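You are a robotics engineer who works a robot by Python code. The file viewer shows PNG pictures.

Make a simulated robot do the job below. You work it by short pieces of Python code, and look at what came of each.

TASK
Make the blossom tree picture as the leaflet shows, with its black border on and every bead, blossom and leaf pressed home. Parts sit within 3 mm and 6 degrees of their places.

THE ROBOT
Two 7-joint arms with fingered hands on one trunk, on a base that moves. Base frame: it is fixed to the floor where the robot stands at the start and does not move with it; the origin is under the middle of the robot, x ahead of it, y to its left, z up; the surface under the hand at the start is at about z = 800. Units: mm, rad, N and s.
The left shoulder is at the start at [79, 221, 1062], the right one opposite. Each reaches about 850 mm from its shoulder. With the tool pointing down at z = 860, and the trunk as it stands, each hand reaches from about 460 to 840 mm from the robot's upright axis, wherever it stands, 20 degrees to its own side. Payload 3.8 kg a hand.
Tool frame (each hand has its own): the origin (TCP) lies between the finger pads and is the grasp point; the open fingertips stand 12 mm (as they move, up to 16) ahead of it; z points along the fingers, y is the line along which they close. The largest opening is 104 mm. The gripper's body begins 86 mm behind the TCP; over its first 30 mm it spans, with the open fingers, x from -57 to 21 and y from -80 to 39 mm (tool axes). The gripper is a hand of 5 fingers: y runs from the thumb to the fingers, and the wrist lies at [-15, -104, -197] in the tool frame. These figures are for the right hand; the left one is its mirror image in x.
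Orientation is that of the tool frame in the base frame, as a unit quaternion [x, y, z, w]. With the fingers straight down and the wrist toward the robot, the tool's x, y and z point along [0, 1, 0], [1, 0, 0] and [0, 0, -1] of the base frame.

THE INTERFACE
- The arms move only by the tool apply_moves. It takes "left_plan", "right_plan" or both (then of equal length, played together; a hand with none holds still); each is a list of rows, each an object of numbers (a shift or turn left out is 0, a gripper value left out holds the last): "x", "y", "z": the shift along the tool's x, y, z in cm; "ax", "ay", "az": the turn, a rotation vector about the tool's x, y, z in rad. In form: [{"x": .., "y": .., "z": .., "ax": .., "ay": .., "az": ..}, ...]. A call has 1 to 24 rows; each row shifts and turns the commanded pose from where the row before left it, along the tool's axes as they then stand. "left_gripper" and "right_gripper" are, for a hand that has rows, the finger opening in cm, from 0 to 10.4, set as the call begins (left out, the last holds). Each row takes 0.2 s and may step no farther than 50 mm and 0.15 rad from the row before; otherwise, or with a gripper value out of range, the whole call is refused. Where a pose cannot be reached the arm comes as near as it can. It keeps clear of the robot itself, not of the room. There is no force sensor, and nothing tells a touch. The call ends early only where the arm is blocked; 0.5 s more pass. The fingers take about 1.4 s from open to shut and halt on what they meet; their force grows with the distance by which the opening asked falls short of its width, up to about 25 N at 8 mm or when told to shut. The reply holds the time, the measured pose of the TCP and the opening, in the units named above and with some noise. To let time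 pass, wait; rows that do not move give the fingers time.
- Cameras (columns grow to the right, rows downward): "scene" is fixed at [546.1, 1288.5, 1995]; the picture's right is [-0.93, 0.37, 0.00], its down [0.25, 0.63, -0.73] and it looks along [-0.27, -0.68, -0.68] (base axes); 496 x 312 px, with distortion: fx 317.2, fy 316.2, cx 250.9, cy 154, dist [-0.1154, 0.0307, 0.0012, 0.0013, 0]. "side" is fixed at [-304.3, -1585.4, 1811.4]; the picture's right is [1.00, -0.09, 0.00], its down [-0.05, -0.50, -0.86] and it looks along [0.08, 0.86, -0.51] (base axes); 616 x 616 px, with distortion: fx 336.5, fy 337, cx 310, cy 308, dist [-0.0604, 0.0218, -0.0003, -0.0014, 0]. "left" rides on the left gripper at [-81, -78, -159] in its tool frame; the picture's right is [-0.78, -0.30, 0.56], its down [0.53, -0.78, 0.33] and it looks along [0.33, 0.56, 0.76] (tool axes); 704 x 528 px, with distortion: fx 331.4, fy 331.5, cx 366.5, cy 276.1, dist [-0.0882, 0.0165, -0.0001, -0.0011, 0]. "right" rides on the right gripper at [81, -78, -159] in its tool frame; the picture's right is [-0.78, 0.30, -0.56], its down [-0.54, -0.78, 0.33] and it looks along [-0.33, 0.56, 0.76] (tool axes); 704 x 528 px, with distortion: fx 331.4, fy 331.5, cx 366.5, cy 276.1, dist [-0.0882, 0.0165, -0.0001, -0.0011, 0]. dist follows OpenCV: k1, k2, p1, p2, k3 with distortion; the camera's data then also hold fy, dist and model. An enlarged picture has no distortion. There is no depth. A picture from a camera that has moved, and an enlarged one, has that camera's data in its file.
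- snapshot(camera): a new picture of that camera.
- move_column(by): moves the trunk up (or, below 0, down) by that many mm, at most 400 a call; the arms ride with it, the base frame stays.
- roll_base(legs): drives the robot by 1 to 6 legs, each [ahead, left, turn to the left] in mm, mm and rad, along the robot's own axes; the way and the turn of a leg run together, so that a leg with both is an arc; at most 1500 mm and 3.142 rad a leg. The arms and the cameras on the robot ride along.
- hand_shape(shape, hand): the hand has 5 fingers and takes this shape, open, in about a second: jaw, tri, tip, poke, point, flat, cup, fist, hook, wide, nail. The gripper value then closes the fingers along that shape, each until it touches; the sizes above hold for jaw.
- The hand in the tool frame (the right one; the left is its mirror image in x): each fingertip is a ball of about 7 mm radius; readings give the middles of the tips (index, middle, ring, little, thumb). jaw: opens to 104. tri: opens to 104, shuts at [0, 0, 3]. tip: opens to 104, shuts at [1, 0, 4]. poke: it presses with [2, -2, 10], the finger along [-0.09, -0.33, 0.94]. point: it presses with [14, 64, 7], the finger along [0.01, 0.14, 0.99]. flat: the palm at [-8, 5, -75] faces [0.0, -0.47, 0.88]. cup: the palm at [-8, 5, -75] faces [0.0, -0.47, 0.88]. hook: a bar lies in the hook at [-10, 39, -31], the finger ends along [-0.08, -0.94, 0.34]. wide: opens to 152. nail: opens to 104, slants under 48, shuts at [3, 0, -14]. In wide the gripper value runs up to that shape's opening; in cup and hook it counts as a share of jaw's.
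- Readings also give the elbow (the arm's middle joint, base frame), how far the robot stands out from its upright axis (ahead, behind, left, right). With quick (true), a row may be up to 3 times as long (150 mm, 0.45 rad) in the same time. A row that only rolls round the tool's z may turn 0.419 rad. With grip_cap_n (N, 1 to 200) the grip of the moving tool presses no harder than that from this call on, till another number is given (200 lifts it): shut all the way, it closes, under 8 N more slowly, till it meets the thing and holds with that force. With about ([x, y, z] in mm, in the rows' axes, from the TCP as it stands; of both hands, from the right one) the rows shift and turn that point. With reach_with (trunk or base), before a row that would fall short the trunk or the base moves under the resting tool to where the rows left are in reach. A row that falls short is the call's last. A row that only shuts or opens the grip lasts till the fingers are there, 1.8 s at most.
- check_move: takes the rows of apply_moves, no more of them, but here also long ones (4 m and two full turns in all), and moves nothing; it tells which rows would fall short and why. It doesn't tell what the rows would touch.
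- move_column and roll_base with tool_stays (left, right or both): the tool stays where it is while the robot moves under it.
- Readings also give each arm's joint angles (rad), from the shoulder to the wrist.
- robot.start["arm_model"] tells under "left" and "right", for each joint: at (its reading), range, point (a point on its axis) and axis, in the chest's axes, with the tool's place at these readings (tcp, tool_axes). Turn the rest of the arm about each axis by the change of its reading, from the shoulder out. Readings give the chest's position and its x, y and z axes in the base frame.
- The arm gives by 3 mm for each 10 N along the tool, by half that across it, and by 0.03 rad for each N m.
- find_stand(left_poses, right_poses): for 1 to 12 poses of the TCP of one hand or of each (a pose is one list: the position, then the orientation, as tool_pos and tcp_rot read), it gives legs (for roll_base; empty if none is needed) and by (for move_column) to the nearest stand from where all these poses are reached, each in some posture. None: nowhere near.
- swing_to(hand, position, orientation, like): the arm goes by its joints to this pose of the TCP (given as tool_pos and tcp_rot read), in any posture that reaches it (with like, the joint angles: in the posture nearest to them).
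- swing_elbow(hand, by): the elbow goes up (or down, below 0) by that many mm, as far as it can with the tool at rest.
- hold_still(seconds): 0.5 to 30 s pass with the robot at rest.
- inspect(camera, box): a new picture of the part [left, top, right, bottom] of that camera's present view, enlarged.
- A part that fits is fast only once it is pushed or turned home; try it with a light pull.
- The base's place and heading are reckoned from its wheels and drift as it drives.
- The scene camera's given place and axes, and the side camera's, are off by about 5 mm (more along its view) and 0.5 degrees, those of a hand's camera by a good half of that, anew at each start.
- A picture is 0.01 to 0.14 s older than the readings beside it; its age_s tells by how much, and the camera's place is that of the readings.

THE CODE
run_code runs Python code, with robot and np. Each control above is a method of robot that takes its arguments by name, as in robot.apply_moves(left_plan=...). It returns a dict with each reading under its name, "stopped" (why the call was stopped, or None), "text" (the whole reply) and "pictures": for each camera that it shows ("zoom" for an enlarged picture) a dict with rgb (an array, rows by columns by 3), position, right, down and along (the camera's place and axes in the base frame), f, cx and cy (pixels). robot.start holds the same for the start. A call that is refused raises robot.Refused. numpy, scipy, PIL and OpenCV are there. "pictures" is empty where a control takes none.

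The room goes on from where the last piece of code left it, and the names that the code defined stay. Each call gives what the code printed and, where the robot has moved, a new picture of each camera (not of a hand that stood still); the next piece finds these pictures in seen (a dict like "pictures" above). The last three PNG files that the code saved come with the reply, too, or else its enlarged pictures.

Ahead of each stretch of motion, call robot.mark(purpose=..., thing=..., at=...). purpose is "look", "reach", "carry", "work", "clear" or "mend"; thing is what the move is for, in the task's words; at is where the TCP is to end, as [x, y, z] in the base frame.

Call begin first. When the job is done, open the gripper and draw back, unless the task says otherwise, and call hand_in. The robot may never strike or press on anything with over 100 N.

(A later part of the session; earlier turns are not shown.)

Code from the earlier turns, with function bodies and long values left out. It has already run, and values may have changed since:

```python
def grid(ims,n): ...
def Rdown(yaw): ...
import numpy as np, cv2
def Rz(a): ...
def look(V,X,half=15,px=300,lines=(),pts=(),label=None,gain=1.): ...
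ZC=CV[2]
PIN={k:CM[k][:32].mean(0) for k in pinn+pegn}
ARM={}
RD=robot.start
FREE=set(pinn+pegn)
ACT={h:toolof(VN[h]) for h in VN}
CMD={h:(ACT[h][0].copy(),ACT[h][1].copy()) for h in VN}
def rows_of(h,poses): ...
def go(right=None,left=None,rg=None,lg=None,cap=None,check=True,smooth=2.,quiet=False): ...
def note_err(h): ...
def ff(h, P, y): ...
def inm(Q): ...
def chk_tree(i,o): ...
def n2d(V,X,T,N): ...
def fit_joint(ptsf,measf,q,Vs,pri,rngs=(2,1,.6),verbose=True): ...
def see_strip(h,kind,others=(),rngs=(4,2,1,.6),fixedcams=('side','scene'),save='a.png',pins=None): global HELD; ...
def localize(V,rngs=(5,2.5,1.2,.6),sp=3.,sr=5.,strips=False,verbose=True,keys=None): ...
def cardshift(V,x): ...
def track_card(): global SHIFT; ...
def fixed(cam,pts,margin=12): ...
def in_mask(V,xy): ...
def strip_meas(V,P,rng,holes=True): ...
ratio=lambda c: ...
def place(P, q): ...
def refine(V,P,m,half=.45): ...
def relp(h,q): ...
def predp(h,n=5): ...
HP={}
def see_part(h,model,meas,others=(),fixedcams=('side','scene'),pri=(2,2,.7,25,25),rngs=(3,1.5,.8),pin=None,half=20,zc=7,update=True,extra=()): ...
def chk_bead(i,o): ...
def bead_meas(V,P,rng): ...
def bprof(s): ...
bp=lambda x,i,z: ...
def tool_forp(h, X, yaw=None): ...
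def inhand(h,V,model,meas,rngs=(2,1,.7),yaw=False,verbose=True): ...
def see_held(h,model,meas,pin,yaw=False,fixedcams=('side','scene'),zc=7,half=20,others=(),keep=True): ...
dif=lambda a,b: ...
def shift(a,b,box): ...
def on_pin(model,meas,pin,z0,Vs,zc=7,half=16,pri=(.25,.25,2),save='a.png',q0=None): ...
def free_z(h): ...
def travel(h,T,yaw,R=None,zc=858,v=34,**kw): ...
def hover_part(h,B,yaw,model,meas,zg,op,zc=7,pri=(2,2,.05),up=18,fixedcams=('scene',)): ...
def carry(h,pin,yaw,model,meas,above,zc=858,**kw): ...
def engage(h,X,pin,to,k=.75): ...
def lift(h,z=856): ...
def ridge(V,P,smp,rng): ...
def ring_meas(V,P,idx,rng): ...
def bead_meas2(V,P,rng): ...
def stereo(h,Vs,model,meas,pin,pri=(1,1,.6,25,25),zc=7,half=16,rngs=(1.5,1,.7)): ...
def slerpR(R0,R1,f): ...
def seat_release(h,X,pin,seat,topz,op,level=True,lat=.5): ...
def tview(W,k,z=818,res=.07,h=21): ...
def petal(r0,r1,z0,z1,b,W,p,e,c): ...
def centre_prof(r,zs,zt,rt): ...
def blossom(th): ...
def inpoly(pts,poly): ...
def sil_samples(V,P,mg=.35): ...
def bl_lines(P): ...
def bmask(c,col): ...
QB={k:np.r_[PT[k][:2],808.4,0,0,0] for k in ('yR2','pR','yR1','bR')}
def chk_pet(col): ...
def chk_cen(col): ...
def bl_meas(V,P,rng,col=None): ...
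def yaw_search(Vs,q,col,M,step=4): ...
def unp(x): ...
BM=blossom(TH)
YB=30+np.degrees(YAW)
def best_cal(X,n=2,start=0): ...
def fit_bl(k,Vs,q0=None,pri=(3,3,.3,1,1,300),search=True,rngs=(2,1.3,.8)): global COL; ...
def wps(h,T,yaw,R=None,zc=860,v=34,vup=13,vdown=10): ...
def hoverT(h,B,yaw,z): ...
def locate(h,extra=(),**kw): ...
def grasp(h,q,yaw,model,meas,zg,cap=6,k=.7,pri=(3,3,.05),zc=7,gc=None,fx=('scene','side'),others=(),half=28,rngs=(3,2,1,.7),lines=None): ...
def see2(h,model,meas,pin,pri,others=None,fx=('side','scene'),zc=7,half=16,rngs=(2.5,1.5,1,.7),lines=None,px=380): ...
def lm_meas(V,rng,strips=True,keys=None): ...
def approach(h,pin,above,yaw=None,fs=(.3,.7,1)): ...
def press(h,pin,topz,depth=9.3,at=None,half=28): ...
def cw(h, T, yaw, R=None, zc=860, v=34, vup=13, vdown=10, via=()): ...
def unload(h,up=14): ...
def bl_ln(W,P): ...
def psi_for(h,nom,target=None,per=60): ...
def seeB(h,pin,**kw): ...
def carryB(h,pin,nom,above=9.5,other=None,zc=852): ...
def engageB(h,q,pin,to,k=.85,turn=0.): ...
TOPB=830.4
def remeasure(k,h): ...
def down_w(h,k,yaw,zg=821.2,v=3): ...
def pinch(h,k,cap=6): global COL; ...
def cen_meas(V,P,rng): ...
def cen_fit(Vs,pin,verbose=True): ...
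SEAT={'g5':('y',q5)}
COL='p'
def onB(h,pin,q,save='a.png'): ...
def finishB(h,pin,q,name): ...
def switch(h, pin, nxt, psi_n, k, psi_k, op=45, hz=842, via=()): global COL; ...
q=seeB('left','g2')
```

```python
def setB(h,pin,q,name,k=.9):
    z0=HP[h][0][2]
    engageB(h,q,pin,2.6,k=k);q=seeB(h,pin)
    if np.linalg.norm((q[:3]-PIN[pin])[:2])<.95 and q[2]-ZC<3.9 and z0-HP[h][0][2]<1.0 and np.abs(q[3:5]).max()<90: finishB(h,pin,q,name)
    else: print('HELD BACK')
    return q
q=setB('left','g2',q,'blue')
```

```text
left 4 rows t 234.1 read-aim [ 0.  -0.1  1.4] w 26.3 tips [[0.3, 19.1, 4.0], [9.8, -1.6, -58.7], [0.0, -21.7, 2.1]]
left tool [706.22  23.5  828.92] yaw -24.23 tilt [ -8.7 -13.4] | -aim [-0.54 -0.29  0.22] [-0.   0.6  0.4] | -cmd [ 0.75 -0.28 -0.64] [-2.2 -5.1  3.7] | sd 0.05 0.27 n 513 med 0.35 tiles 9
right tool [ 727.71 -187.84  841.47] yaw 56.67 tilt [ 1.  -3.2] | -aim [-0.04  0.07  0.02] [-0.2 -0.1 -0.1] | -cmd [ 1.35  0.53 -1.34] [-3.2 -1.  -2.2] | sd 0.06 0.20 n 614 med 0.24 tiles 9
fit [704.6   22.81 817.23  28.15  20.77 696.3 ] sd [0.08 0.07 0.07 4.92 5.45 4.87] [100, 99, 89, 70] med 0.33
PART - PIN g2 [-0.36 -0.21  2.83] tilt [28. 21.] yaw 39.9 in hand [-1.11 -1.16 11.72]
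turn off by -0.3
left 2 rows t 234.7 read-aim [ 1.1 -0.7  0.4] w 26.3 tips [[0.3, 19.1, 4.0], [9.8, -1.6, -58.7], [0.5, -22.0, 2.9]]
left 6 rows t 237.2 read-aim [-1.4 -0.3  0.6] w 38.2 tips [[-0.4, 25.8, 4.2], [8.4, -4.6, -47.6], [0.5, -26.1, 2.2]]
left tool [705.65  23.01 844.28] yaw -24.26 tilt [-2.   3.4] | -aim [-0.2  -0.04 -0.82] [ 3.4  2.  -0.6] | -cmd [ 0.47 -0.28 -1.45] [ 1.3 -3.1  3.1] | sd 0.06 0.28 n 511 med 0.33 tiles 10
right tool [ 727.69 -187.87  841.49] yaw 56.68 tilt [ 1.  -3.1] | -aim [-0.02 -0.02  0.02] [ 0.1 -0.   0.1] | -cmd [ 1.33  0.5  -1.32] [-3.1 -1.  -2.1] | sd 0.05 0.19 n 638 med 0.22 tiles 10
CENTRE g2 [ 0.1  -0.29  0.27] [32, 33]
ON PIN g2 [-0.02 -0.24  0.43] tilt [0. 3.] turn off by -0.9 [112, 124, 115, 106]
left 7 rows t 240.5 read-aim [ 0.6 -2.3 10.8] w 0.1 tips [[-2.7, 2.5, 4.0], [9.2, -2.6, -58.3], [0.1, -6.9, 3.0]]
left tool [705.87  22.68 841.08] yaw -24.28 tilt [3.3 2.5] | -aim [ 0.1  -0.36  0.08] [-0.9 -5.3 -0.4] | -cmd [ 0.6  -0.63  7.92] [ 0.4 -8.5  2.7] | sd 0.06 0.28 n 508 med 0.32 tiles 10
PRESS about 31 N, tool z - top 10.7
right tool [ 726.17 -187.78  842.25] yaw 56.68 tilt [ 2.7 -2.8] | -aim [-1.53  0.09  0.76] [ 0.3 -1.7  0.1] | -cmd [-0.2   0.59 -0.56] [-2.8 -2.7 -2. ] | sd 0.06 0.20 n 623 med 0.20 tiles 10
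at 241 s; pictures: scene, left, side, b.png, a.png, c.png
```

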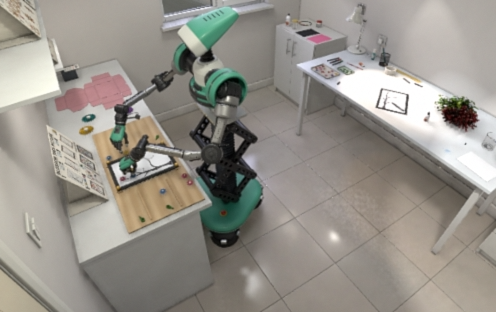

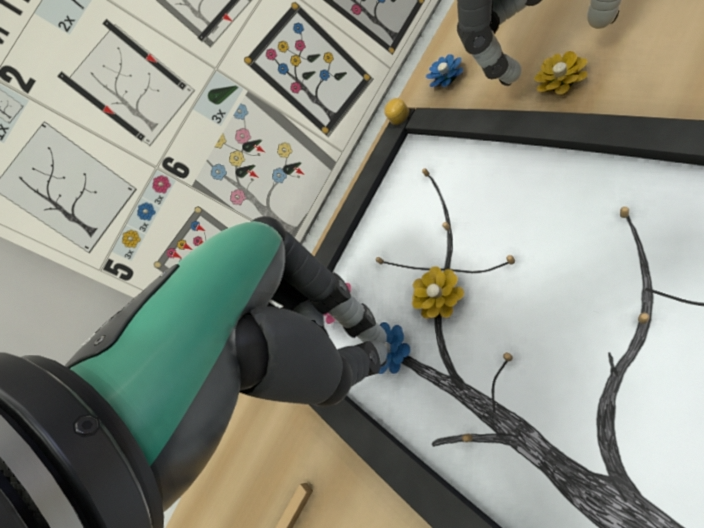

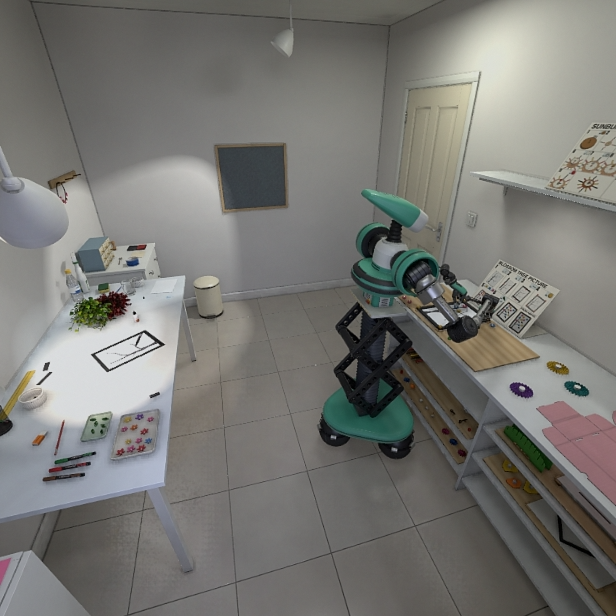

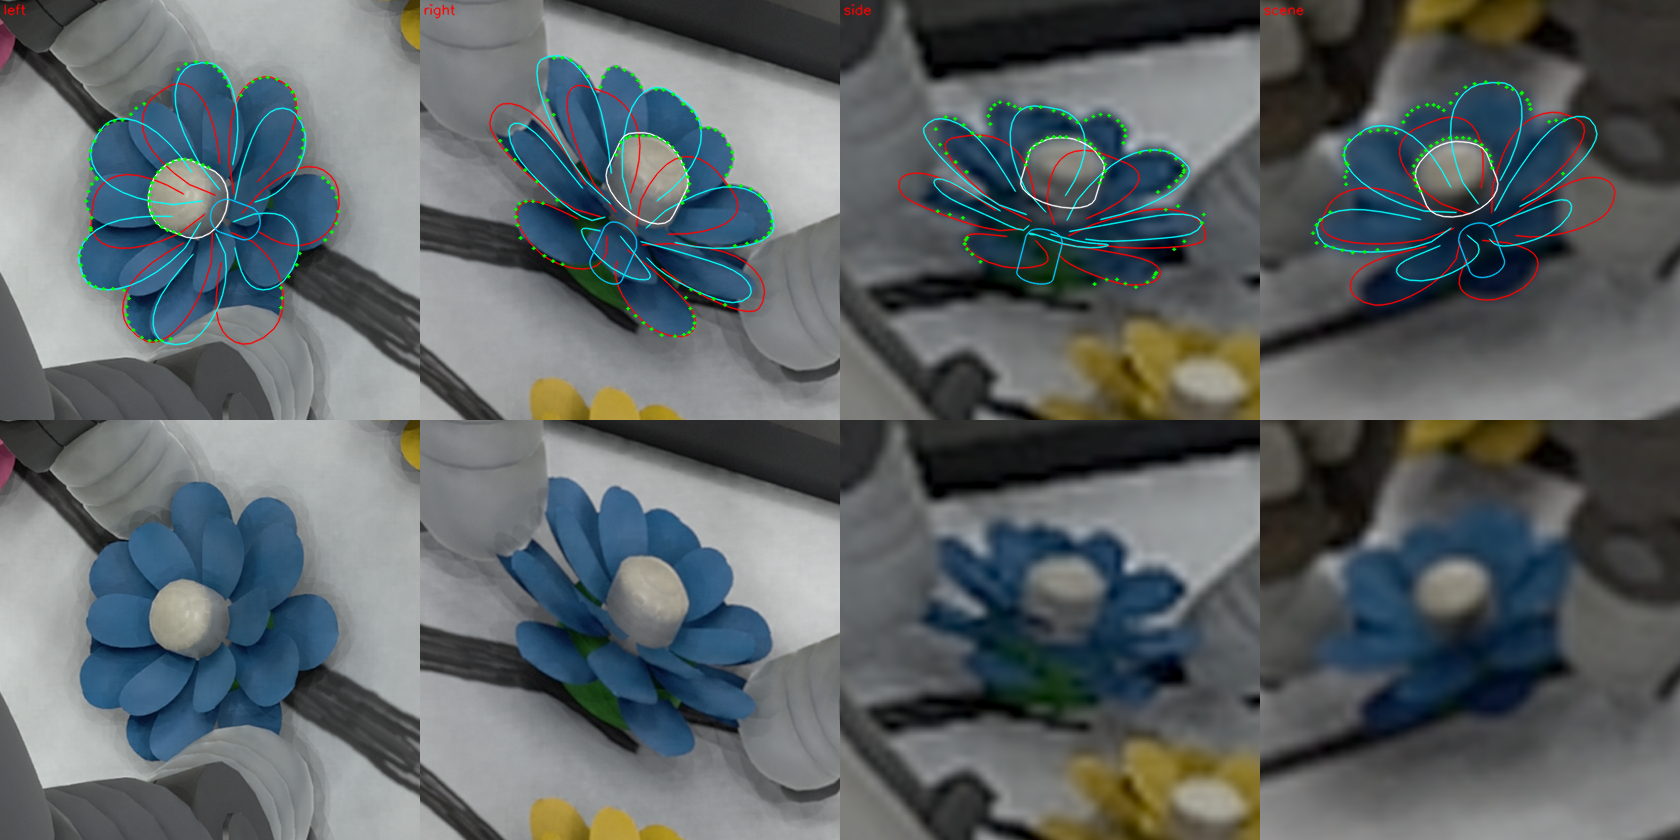

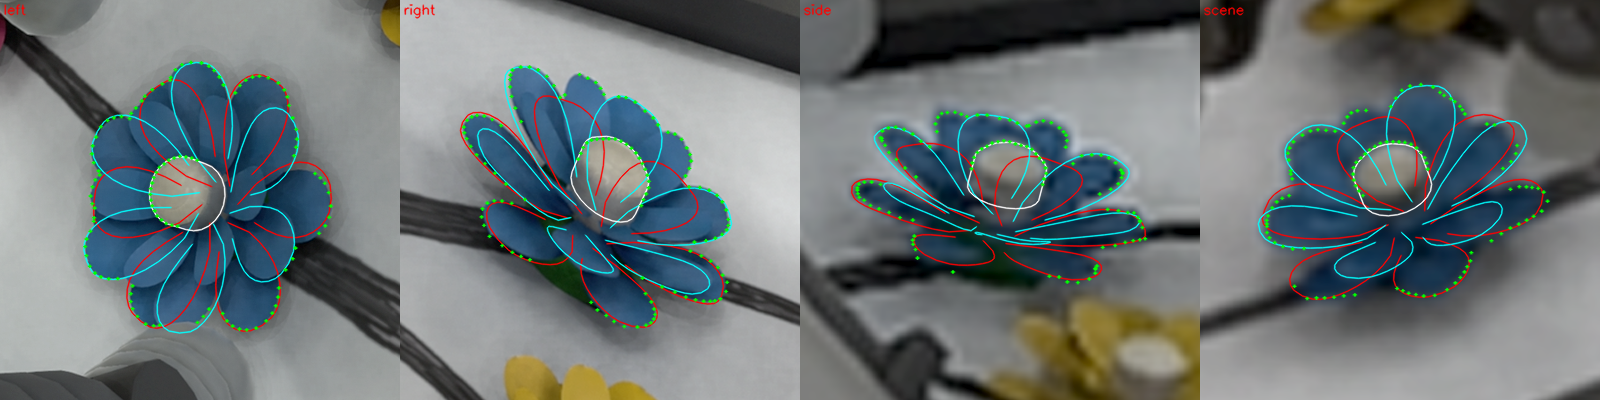

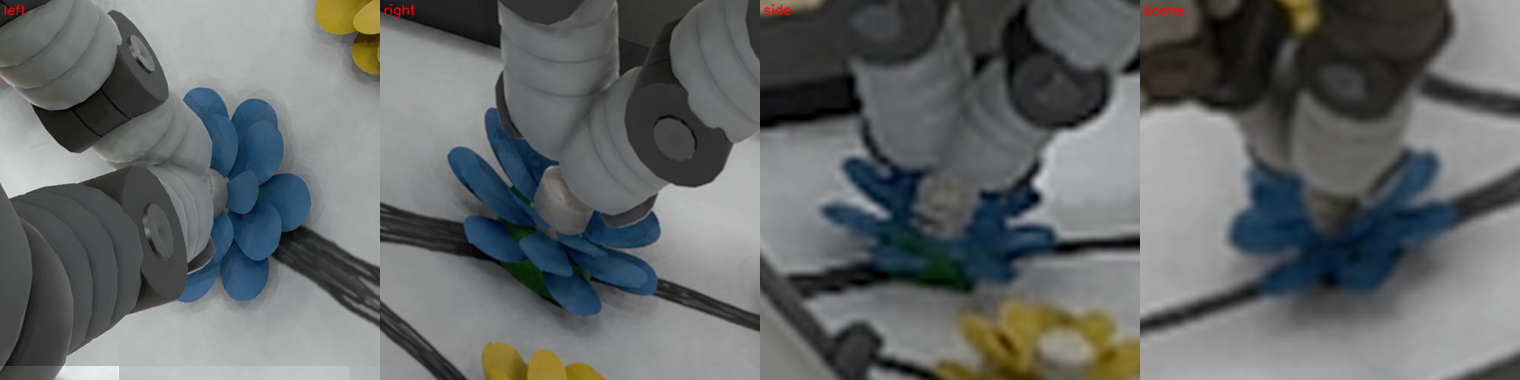

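```python
def chk(h,T,yaw):
    P,R=CMD[h];poses=[(np.r_[P[:2],870],R),(np.r_[T[:2],870],Rdown(yaw)),(np.array(T,float),Rdown(yaw))]
    a=ACT[h];ACT[h]=CMD[h];rows=rows_of(h,poses);ACT[h]=a
    return robot.check_move(**{h+'_plan':rows})['text']
for h,T,y in [('left',np.r_[QB['pL1'][:2],821],-44),('left',np.r_[QB['pL2'][:2],821],-30),('left',np.r_[QB['pL2'][:2],821],-50),('left',np.r_[PIN['g6'][:2],826],-5),('left',np.r_[PIN['g3'][:2],826],-5),('right',np.r_[PIN['g4'][:2],826],30),('right',np.r_[PIN['g7'][:2],826],35)]:
    print(h,T,y,chk(h,T,y)[:400])
print(ARM['left']['rng'],RD['left_joint angles'])
```

```text
left [453.42 118.18 821.  ] -44 every row is in reach
left fingertips at the last pose, as now bent (base frame): [[450.0, 114.0, 818.0], [454.0, 126.0, 880.0], [463.0, 140.0, 887.0], [470.0, 149.0, 892.0], [445.0, 122.0, 819.0]]
left [438.74 176.72 821.  ] -30 every row is in reach
left fingertips at the last pose, as now bent (base frame): [[435.0, 172.0, 818.0], [437.0, 186.0, 880.0], [442.0, 201.0, 887.0], [447.0, 211.0, 892.0], [429.0, 180.0, 819.0]]
left [438.74 176.72 821.  ] -50 every row is in reach
left fingertips at the last pose, as now bent (base frame): [[434.0, 173.0, 818.0], [440.0, 184.0, 880.0], [450.0, 197.0, 887.0], [458.0, 205.0, 892.0], [431.0, 181.0, 819.0]]
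left [726.39 -61.86 826.  ] -5 every row is in reach
left fingertips at the last pose, as now bent (base frame): [[726.0, -64.0, 824.0], [722.0, -51.0, 886.0], [720.0, -35.0, 893.0], [720.0, -24.0, 898.0], [718.0, -60.0, 825.0]]
left [637.82  27.29 826.  ] -5 every row is in reach
left fingertips at the last pose, as now bent (base frame): [[637.0, 25.0, 824.0], [633.0, 38.0, 886.0], [631.0, 54.0, 893.0], [631.0, 65.0, 897.0], [628.0, 29.0, 825.0]]
right [755.26 -17.9  826.  ] 30 every row is in reach
right fingertips at the last pose, as now bent (base frame): [[777.0, -1.0, 824.0], [754.0, -25.0, 875.0], [759.0, -40.0, 883.0], [764.0, -50.0, 890.0], [728.0, -29.0, 825.0]]
right [769.25 -89.87 826.  ] 35 every row is in reach
right fingertips at the last pose, as now bent (base frame): [[790.0, -70.0, 824.0], [769.0, -96.0, 875.0], [776.0, -111.0, 883.0], [782.0, -121.0, 890.0], [744.0, -103.0, 825.0]]
[[-1.15  2.97]
 [-0.4   2.57]
 [-2.57  2.57]
 [ 0.03  2.51]
 [-2.86  2.86]
 [-2.01  2.01]
 [-3.    3.  ]] [0.616, 0.452, -0.714, 1.595, 0.651, -1.096, 0.056]
at 241 s; pictures: scene, side
```

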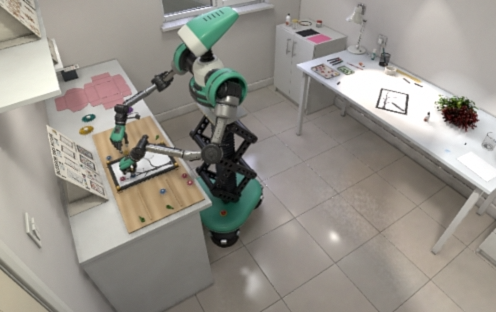

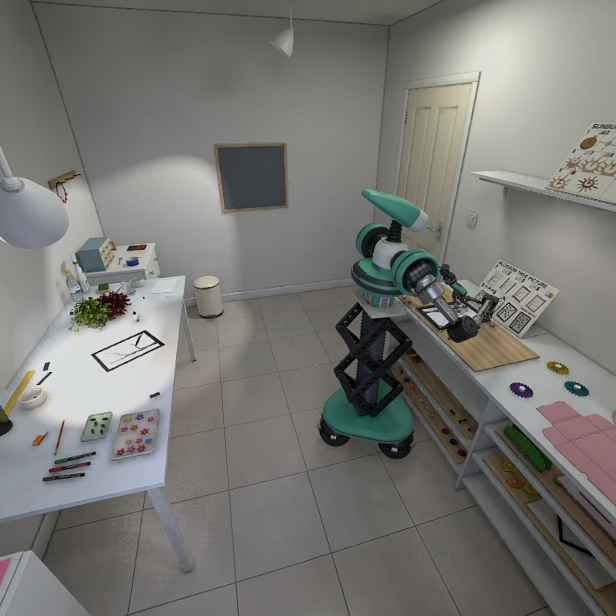

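```python
q=switch('left','g2','pL1',-44,'yR1',56.8,op=44)
```

```text
fit [ 724.56 -187.99  808.68    0.06   -0.18 -924.97] sd [0.12 0.05 0.16 0.99 0.99 5.  ] [120, 96, 12] med 0.35
yR1 changed [-0.66 -0.02 -0.39]
left 2 rows t 241.4 read-aim [ 0.1 -1.5  2.3] w 0.1 tips [[-2.7, 2.5, 4.0], [10.0, -1.8, -59.1], [0.1, -6.9, 3.0]]
right 1 rows t 246.2 read-aim [-0.6  0.6  1.6] w 28.3 elbow [427.8, -494.6, 1029.3] tips [[0.6, 20.3, 3.7], [-8.9, -3.9, -50.6], [0.0, -18.5, 3.0]]
right tool [ 725.13 -187.71  822.48] yaw 56.67 tilt [ 1.  -3.3] | -aim [-0.8  -0.02  1.28] [-3.3 -1.  -2.2] | -cmd [ 0.55  0.42 -0.04] [-6.4 -1.9 -4.3] | sd 0.05 0.18 n 628 med 0.24 tiles 9
left tool [454.5  117.63 842.67] yaw -43.92 tilt [ 4.6 -5.7] | -aim [ 0.16 -0.63  0.67] [-5.7 -4.6  1.4] | -cmd [-0.42 -0.27 -1.82] [-5.7 -4.6  1.4] | sd 0.09 0.19 n 677 med 0.20 tiles 9
fit [ 725.11 -186.56  809.09   -2.5    -1.71 -903.01] sd [0.09 0.08 0.07 6.18 4.51 5.71] [95, 86, 24, 64] med 0.42
IN HAND [ 0.67  0.97 13.36] moved [ 0.55  1.42  0.41 -2.56 -1.54 21.96]
left tool [454.44 117.64 842.76] yaw -43.92 tilt [ 4.7 -5.4] | -aim [-0.05  0.01  0.1 ] [ 0.3 -0.  -0.1] | -cmd [-0.47 -0.26 -1.73] [-5.4 -4.6  1.3] | sd 0.08 0.17 n 666 med 0.22 tiles 10
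right tool [ 725.14 -187.71  822.47] yaw 56.68 tilt [ 1.  -3.2] | -aim [ 0.01 -0.01  0.01] [-0.   0.   0.1] | -cmd [ 0.55  0.42 -0.06] [-6.3 -1.9 -4.3] | sd 0.05 0.17 n 639 med 0.25 tiles 9
CENTRE g2 [0.04 0.01 0.5 ] [34, 33]
ON PIN g2 [-0.13  0.25  0.47] tilt [10. 15.] turn off by 0.0 [121, 122, 115, 119]
at 246 s; pictures: scene, right, left, side, b.png, a.png
```

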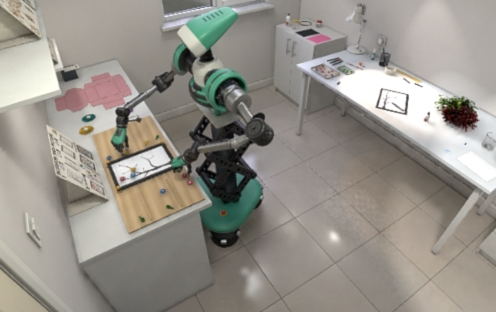

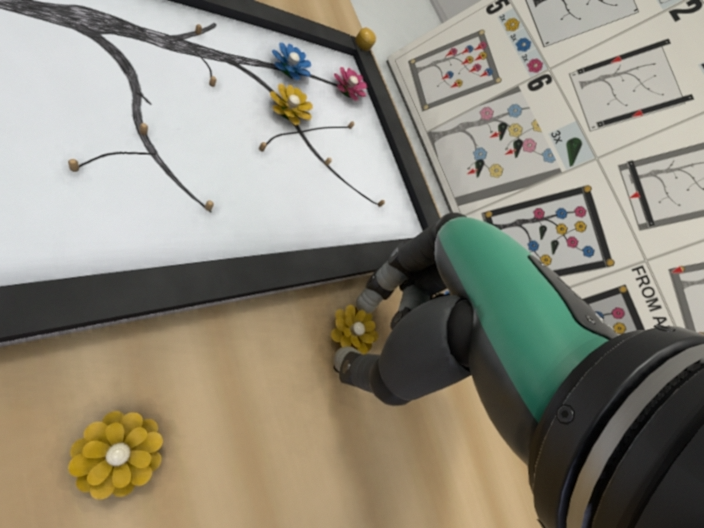

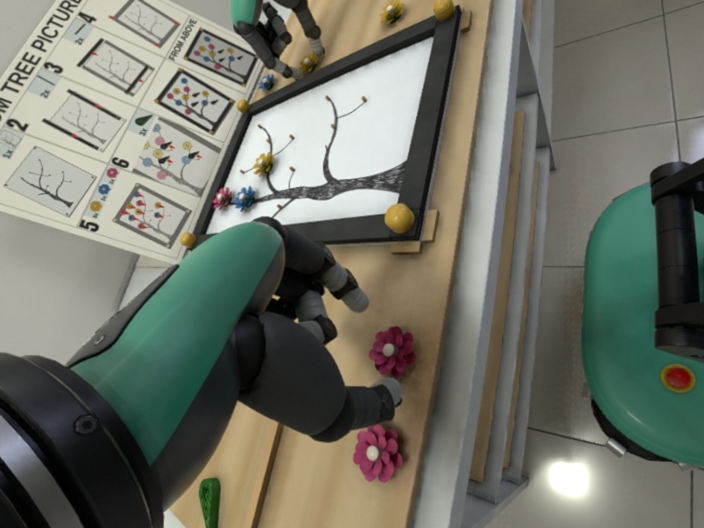

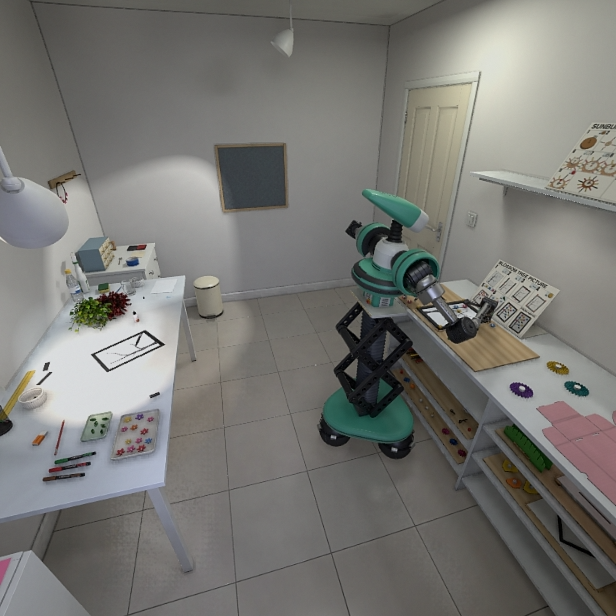

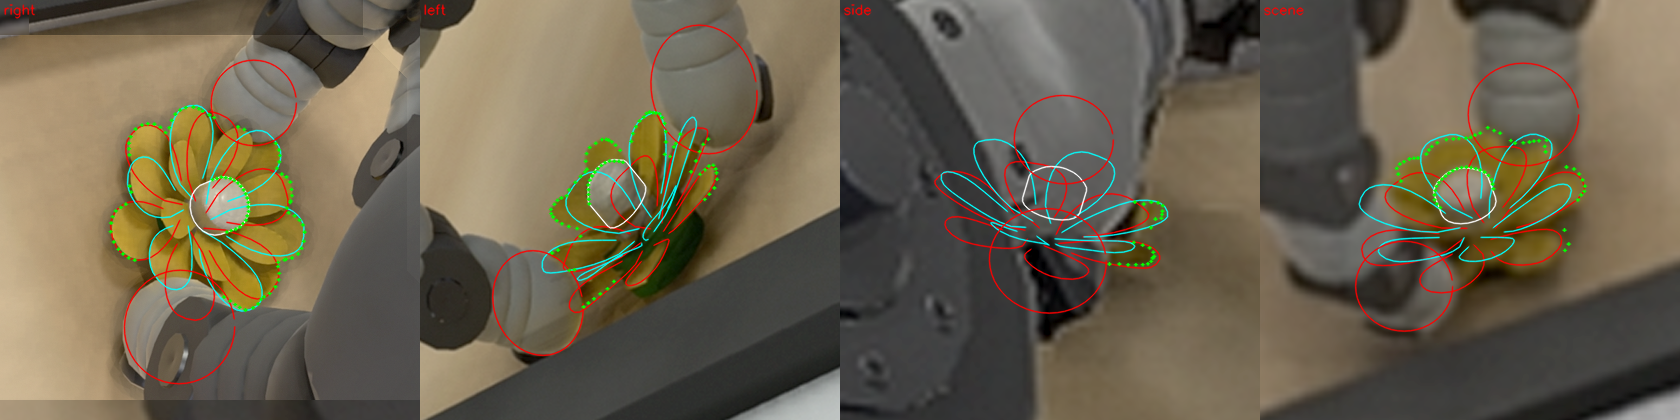

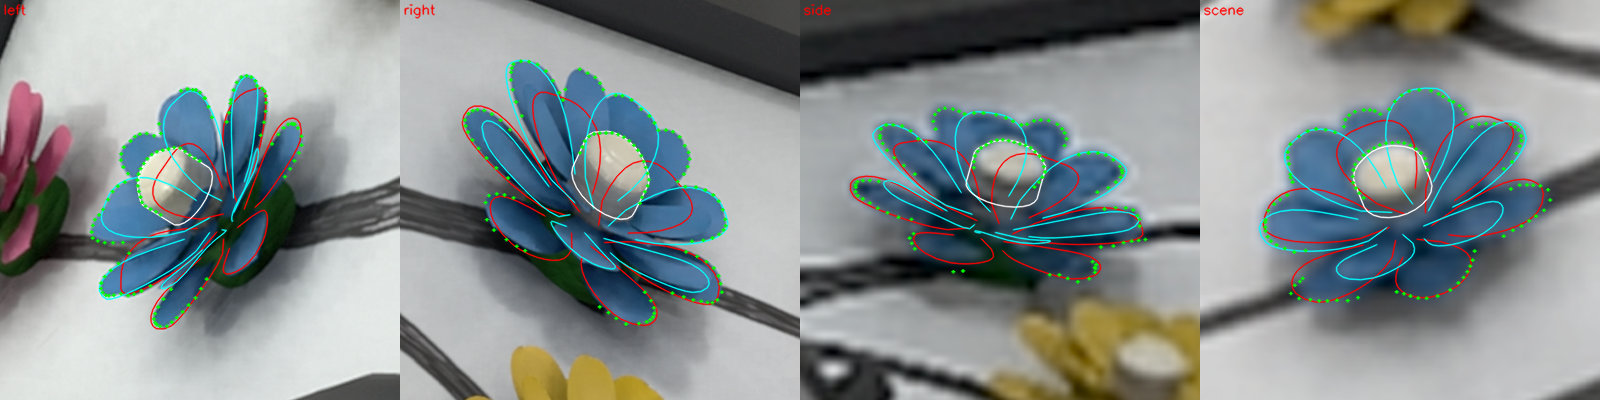

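```python
def finishB(h,pin,q,name,op=36):
    seat_release(h,q,pin,.3,TOPB,op);FREE.discard(pin)
    q=onB(h,pin,q);SEAT[pin]=(COL,q)
    globals()['UNL']={k:ACT[k] for k in ACT}
    if np.linalg.norm((q[:3]-PIN[pin])[:2])<1 and q[2]-ZC<1.2 and np.abs(q[3:5]).max()<45:
        robot.mark(purpose="work",thing="press the %s blossom home"%name,at=[round(float(v)) for v in np.r_[PIN[pin][:2],841]])
        return press(h,pin,TOPB,9.3)
    print('NOT PRESSED')
carryB('right','g4',30)
q=seeB('right','g4');note_err('right')
```

```text
psi 28.62489690666135
right 13 rows t 249.2 read-aim [ 1.7  2.8 -1. ] w 27.9 elbow [464.4, -341.8, 1022.4] tips [[0.4, 21.0, 3.4], [-8.7, -2.6, -58.8], [0.0, -18.5, 3.0]]
right tool [754.8  -18.21 837.71] yaw 28.66 tilt [-3.3  2.9] | -aim [0.06 0.73 0.45] [3.1 2.4 0.6] | -cmd [ 1.12  2.01 -0.44] [3.1 2.4 0.6] | sd 0.09 0.44 n 358 med 0.39 tiles 8
left tool [454.41 117.67 842.87] yaw -43.90 tilt [ 4.9 -4.8] | -aim [-0.04  0.03  0.11] [ 0.5 -0.2  0.3] | -cmd [-0.51 -0.23 -1.61] [-4.8 -4.9  1.7] | sd 0.08 0.17 n 639 med 0.28 tiles 10
fit [  756.01   -17.59   824.51    -5.1      9.54 -1416.6 ] sd [0.13 0.07 0.09 6.29 6.19 6.05] [101, 88, 39, 96] med 0.44
PART - PIN g4 [ 0.74  0.3  10.11] tilt [-5. 10.] yaw -81.2 in hand [-0.09  1.37 13.22]
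turn off by -1.4
at 249 s; pictures: scene, right, side, b.png
```

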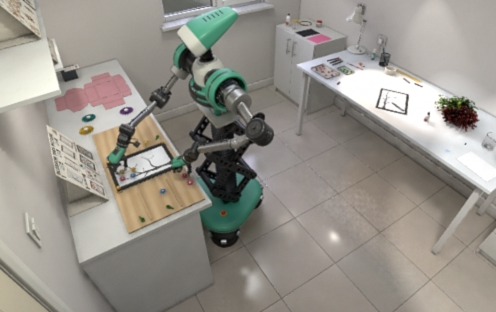

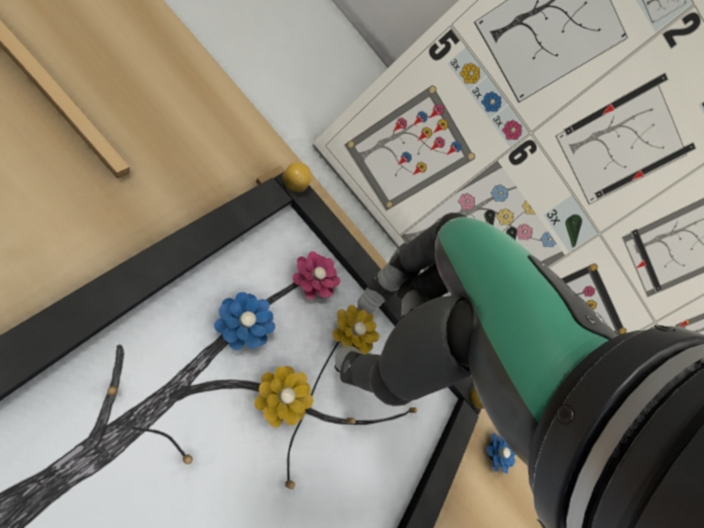

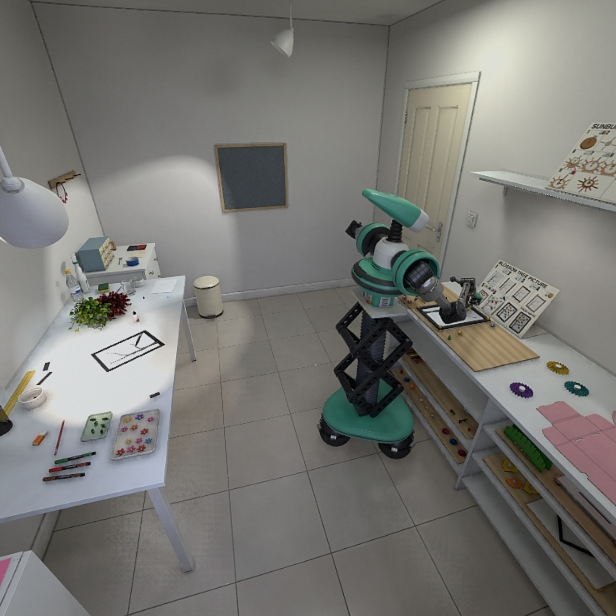

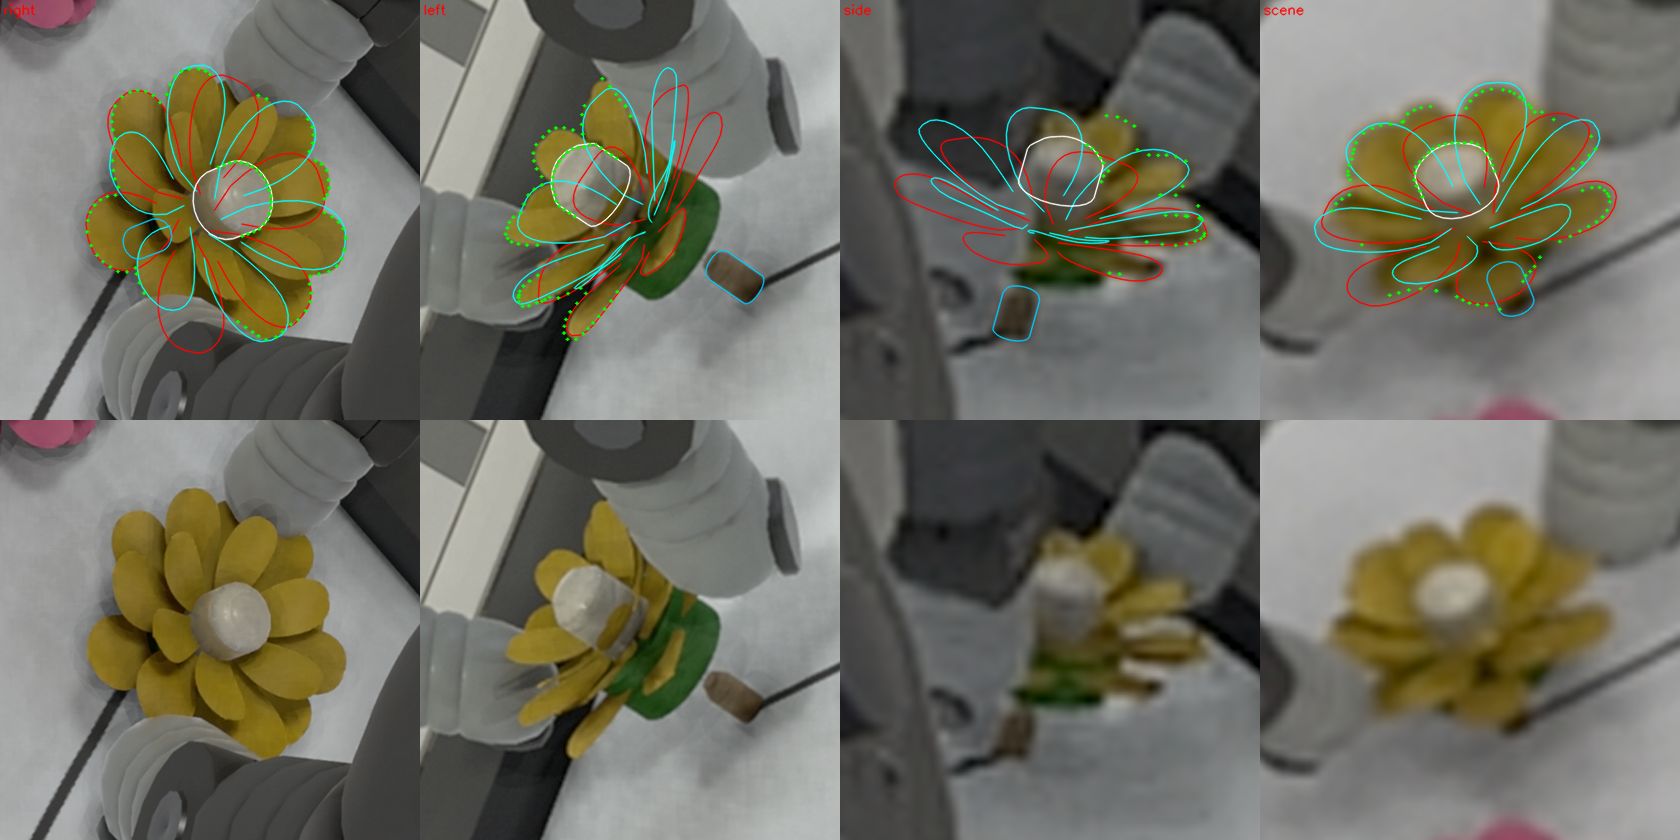

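```python
q=setB('right','g4',q,'yellow')
```

```text
right 4 rows t 250.4 read-aim [-0.2 -0.9 -1.7] w 27.9 tips [[-0.5, 20.8, 3.8], [-8.7, -2.6, -58.8], [0.0, -18.5, 3.0]]
right tool [753.78 -18.65 829.1 ] yaw 28.69 tilt [-3.7  2.1] | -aim [-0.35 -0.17 -1.12] [-0.7  0.4  0.6] | -cmd [ 0.74  1.87 -1.54] [2.4 2.8 1.2] | sd 0.07 0.40 n 352 med 0.38 tiles 8
left tool [454.65 117.75 842.71] yaw -43.90 tilt [ 4.6 -5.4] | -aim [ 0.25  0.07 -0.17] [-0.5  0.2  0.1] | -cmd [-0.26 -0.15 -1.78] [-5.4 -4.6  1.8] | sd 0.08 0.17 n 636 med 0.24 tiles 10
fit [  755.07   -18.12   815.82   -15.9      7.31 -1427.06] sd [0.12 0.07 0.09 5.68 6.21 5.91] [101, 92, 43, 101] med 0.41
PART - PIN g4 [-0.2  -0.22  1.42] tilt [-16.   7.] yaw -81.8 in hand [-0.21  1.41 13.29]
turn off by -2.0
right 2 rows t 251.0 read-aim [ 0.1 -0.7  0.6] w 27.9 tips [[-0.5, 20.8, 3.8], [-8.7, -2.6, -58.8], [0.0, -18.5, 3.0]]
right 6 rows t 253.2 read-aim [ 0.2 -2.3 -0.7] w 37.7 tips [[0.1, 25.2, 4.1], [-8.9, -3.6, -46.5], [0.3, -25.2, 3.0]]
right tool [756.04 -18.57 846.22] yaw 28.70 tilt [-2.9  2.7] | -aim [-0.04 -0.44  1.12] [2.7 2.9 0.1] | -cmd [ 0.74  1.41 -0.41] [5.1 5.6 1.3] | sd 0.10 0.48 n 337 med 0.38 tiles 8
left tool [454.53 117.79 842.85] yaw -43.89 tilt [ 5.  -4.7] | -aim [-0.12  0.04  0.15] [ 0.6 -0.4  0.2] | -cmd [-0.39 -0.11 -1.63] [-4.7 -5.   2. ] | sd 0.09 0.18 n 609 med 0.28 tiles 10
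CENTRE g4 [-0.02 -0.06  0.49] [31, 32]
ON PIN g4 [ 0.02 -0.09  0.61] tilt [-1.  1.] turn off by -1.1 [107, 122, 50, 117]
right 7 rows t 256.7 read-aim [0.2 0.4 8.4] w 0.1 tips [[2.9, 1.9, 3.2], [-9.1, -2.5, -58.1], [-2.0, -6.0, 3.5]]
right tool [756.4  -16.73 841.24] yaw 28.78 tilt [-2.8  0.3] | -aim [0.34 1.58 0.24] [-2.4 -0.2  1.4] | -cmd [1.   3.06 9.13] [2.7 5.4 2.7] | sd 0.11 0.57 n 313 med 0.67 tiles 8
PRESS about 32 N, tool z - top 10.8
left tool [452.97 117.38 843.3 ] yaw -43.92 tilt [ 6.3 -5.1] | -aim [-1.56 -0.41  0.45] [-0.4 -1.3 -0.5] | -cmd [-1.95 -0.52 -1.19] [-5.1 -6.3  1.4] | sd 0.08 0.18 n 612 med 0.20 tiles 10
at 257 s; pictures: scene, right, side, b.png, a.png, c.png
```

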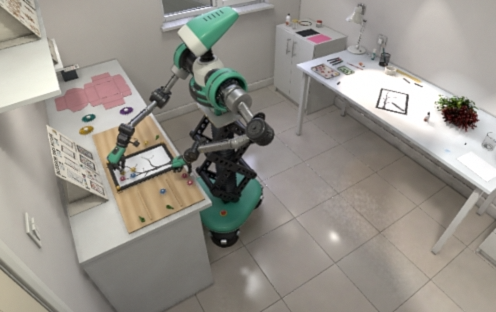

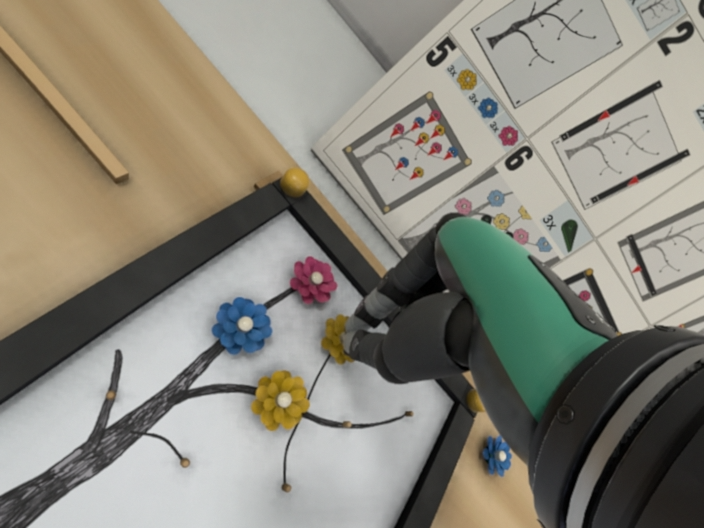

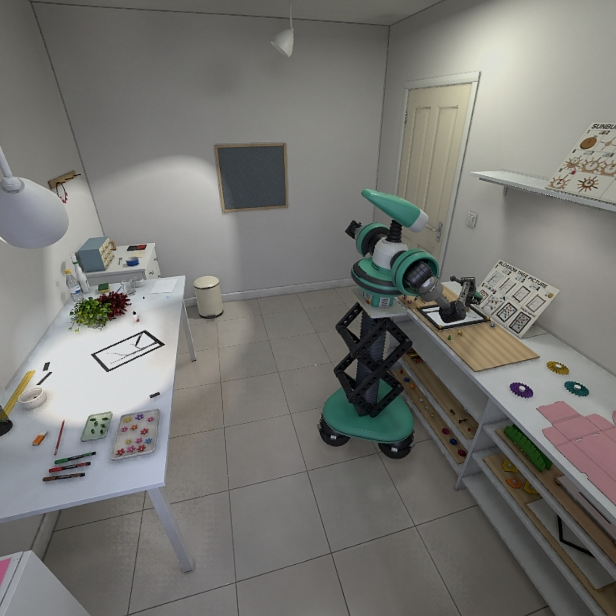

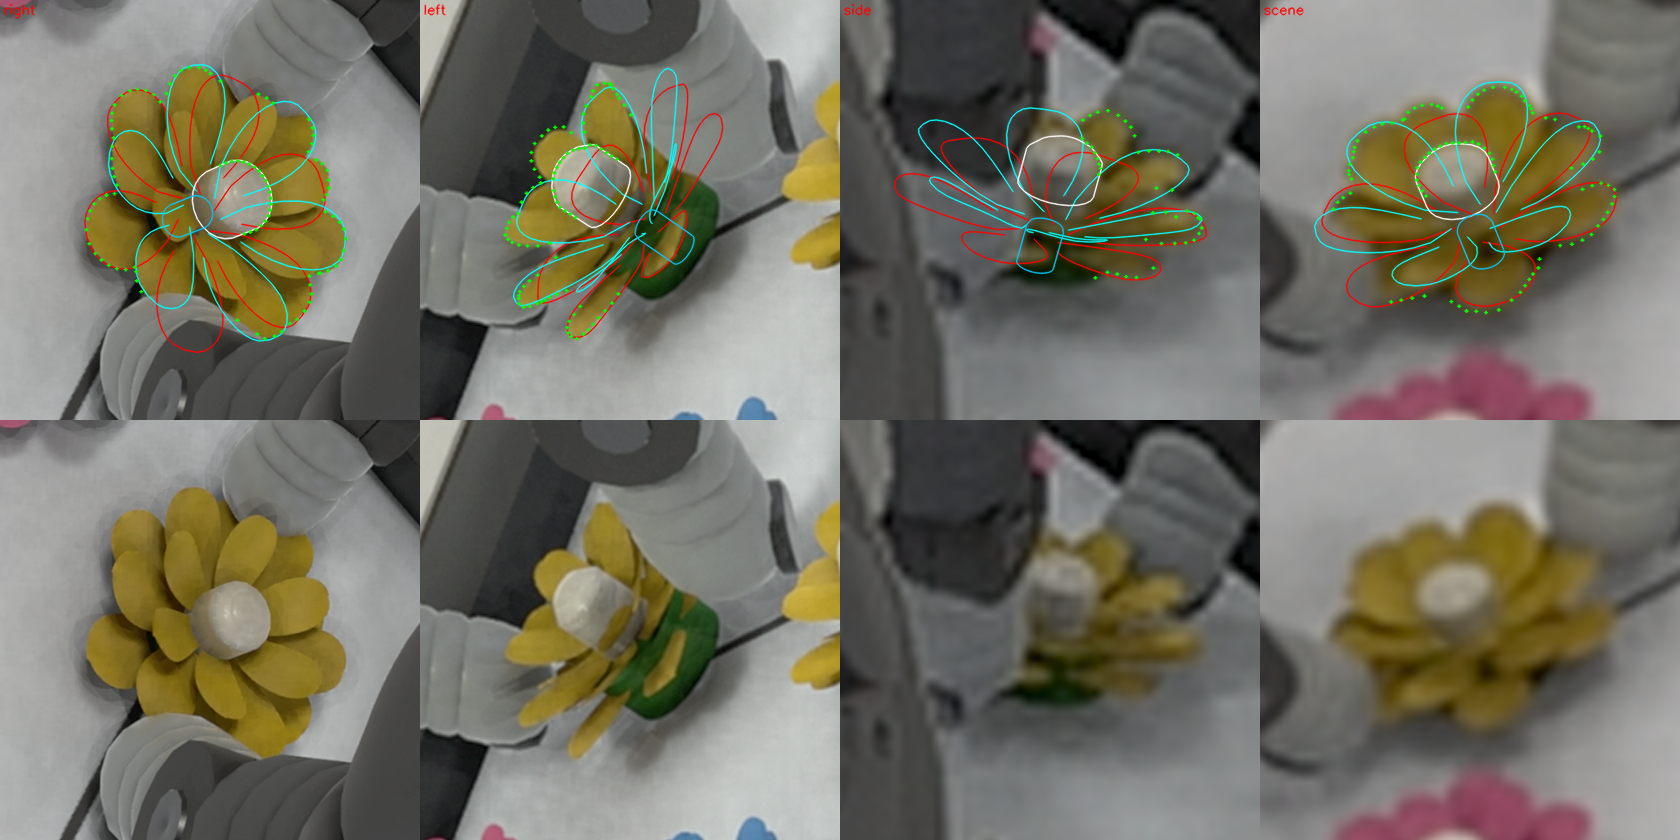

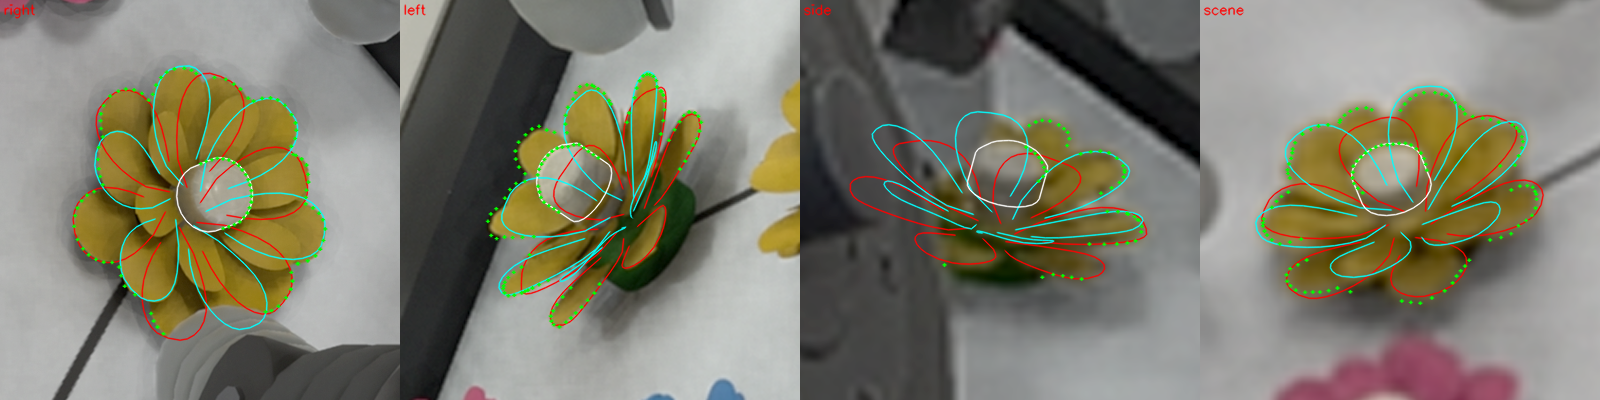

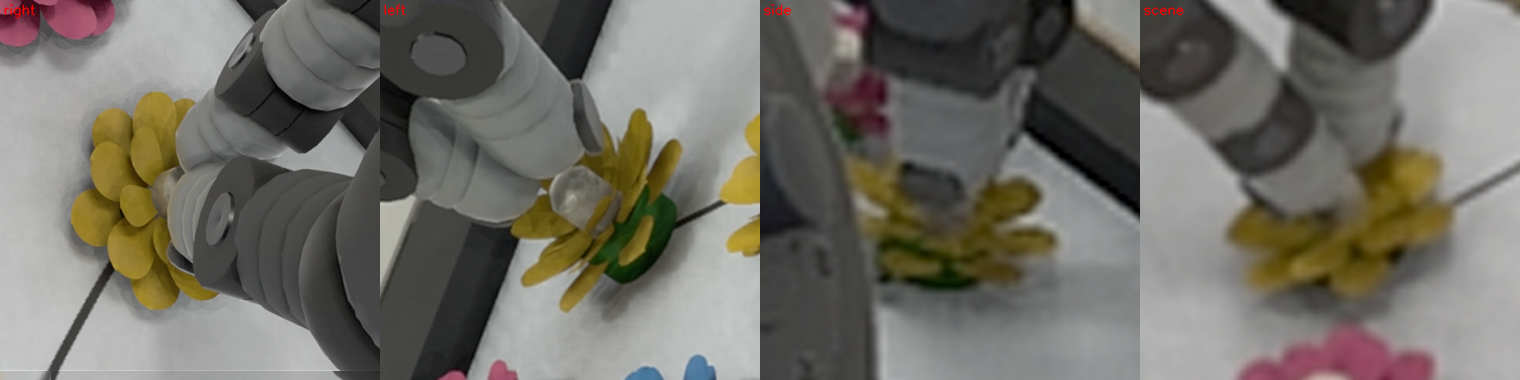

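```python
q=switch('right','g4','bR',60,'pL1',-44,op=42,hz=843)
```

```text
fit [453.23 118.55 808.46   0.12   0.01  29.58] sd [0.1  0.08 0.13 0.99 0.99 4.76] [119, 112, 115] med 0.33
pL1 changed [-0.19  0.37 10.65]
right 2 rows t 258.1 read-aim [ 0.8 -0.6  0.4] w 0.1 tips [[3.4, 3.9, 3.6], [-9.1, -3.7, -53.9], [-2.8, -4.8, 3.2]]
left 1 rows t 262.4 read-aim [ 1.5 -1.4 -1.1] w 28.5 elbow [132.4, 355.4, 1167.5] tips [[0.1, 19.0, 4.2], [7.8, -2.6, -49.8], [-0.1, -22.2, 2.3]]
left tool [454.01 118.51 820.11] yaw -43.92 tilt [-0.3  4.5] | -aim [-0.21  0.04 -1.09] [4.5 0.3 1.5] | -cmd [-0.49 -0.18 -2.73] [-0.2 -4.8  3.4] | sd 0.08 0.18 n 725 med 0.25 tiles 8
right tool [ 821.64 -178.3   843.58] yaw 60.00 tilt [-0.7 -1.8] | -aim [-0.25 -0.95  0.58] [-1.8  0.7  0.1] | -cmd [ 0.17 -0.42 -0.51] [-1.8  0.7  0.1] | sd 0.07 0.31 n 430 med 0.26 tiles 6
fit [453.07 119.   808.58  -2.61  -8.16  38.81] sd [0.17 0.12 0.17 8.22 7.48 6.06] [102, 0, 83, 56] med 0.33
IN HAND [-0.34 -0.93 11.61] moved [-0.16  0.45  0.11 -2.73 -8.17  9.24]
right tool [ 821.64 -178.26  843.59] yaw 60.01 tilt [-0.8 -2. ] | -aim [0.01 0.04 0.01] [-0.3  0.1  0.1] | -cmd [ 0.18 -0.38 -0.5 ] [-2.1  0.8  0.2] | sd 0.07 0.30 n 409 med 0.31 tiles 7
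left tool [453.84 118.63 820.32] yaw -43.92 tilt [-0.2  4.9] | -aim [-0.14  0.08  0.14] [ 0.3 -0.2  0. ] | -cmd [-0.67 -0.05 -2.51] [ 0.2 -4.8  3.3] | sd 0.07 0.16 n 741 med 0.32 tiles 8
CENTRE g4 [ 0.02 -0.    0.45] [30, 33]
ON PIN g4 [ 0.04 -0.01  0.52] tilt [1. 1.] turn off by -0.6 [120, 118, 0, 115]
at 262 s; pictures: scene, right, left, side, b.png, a.png
```

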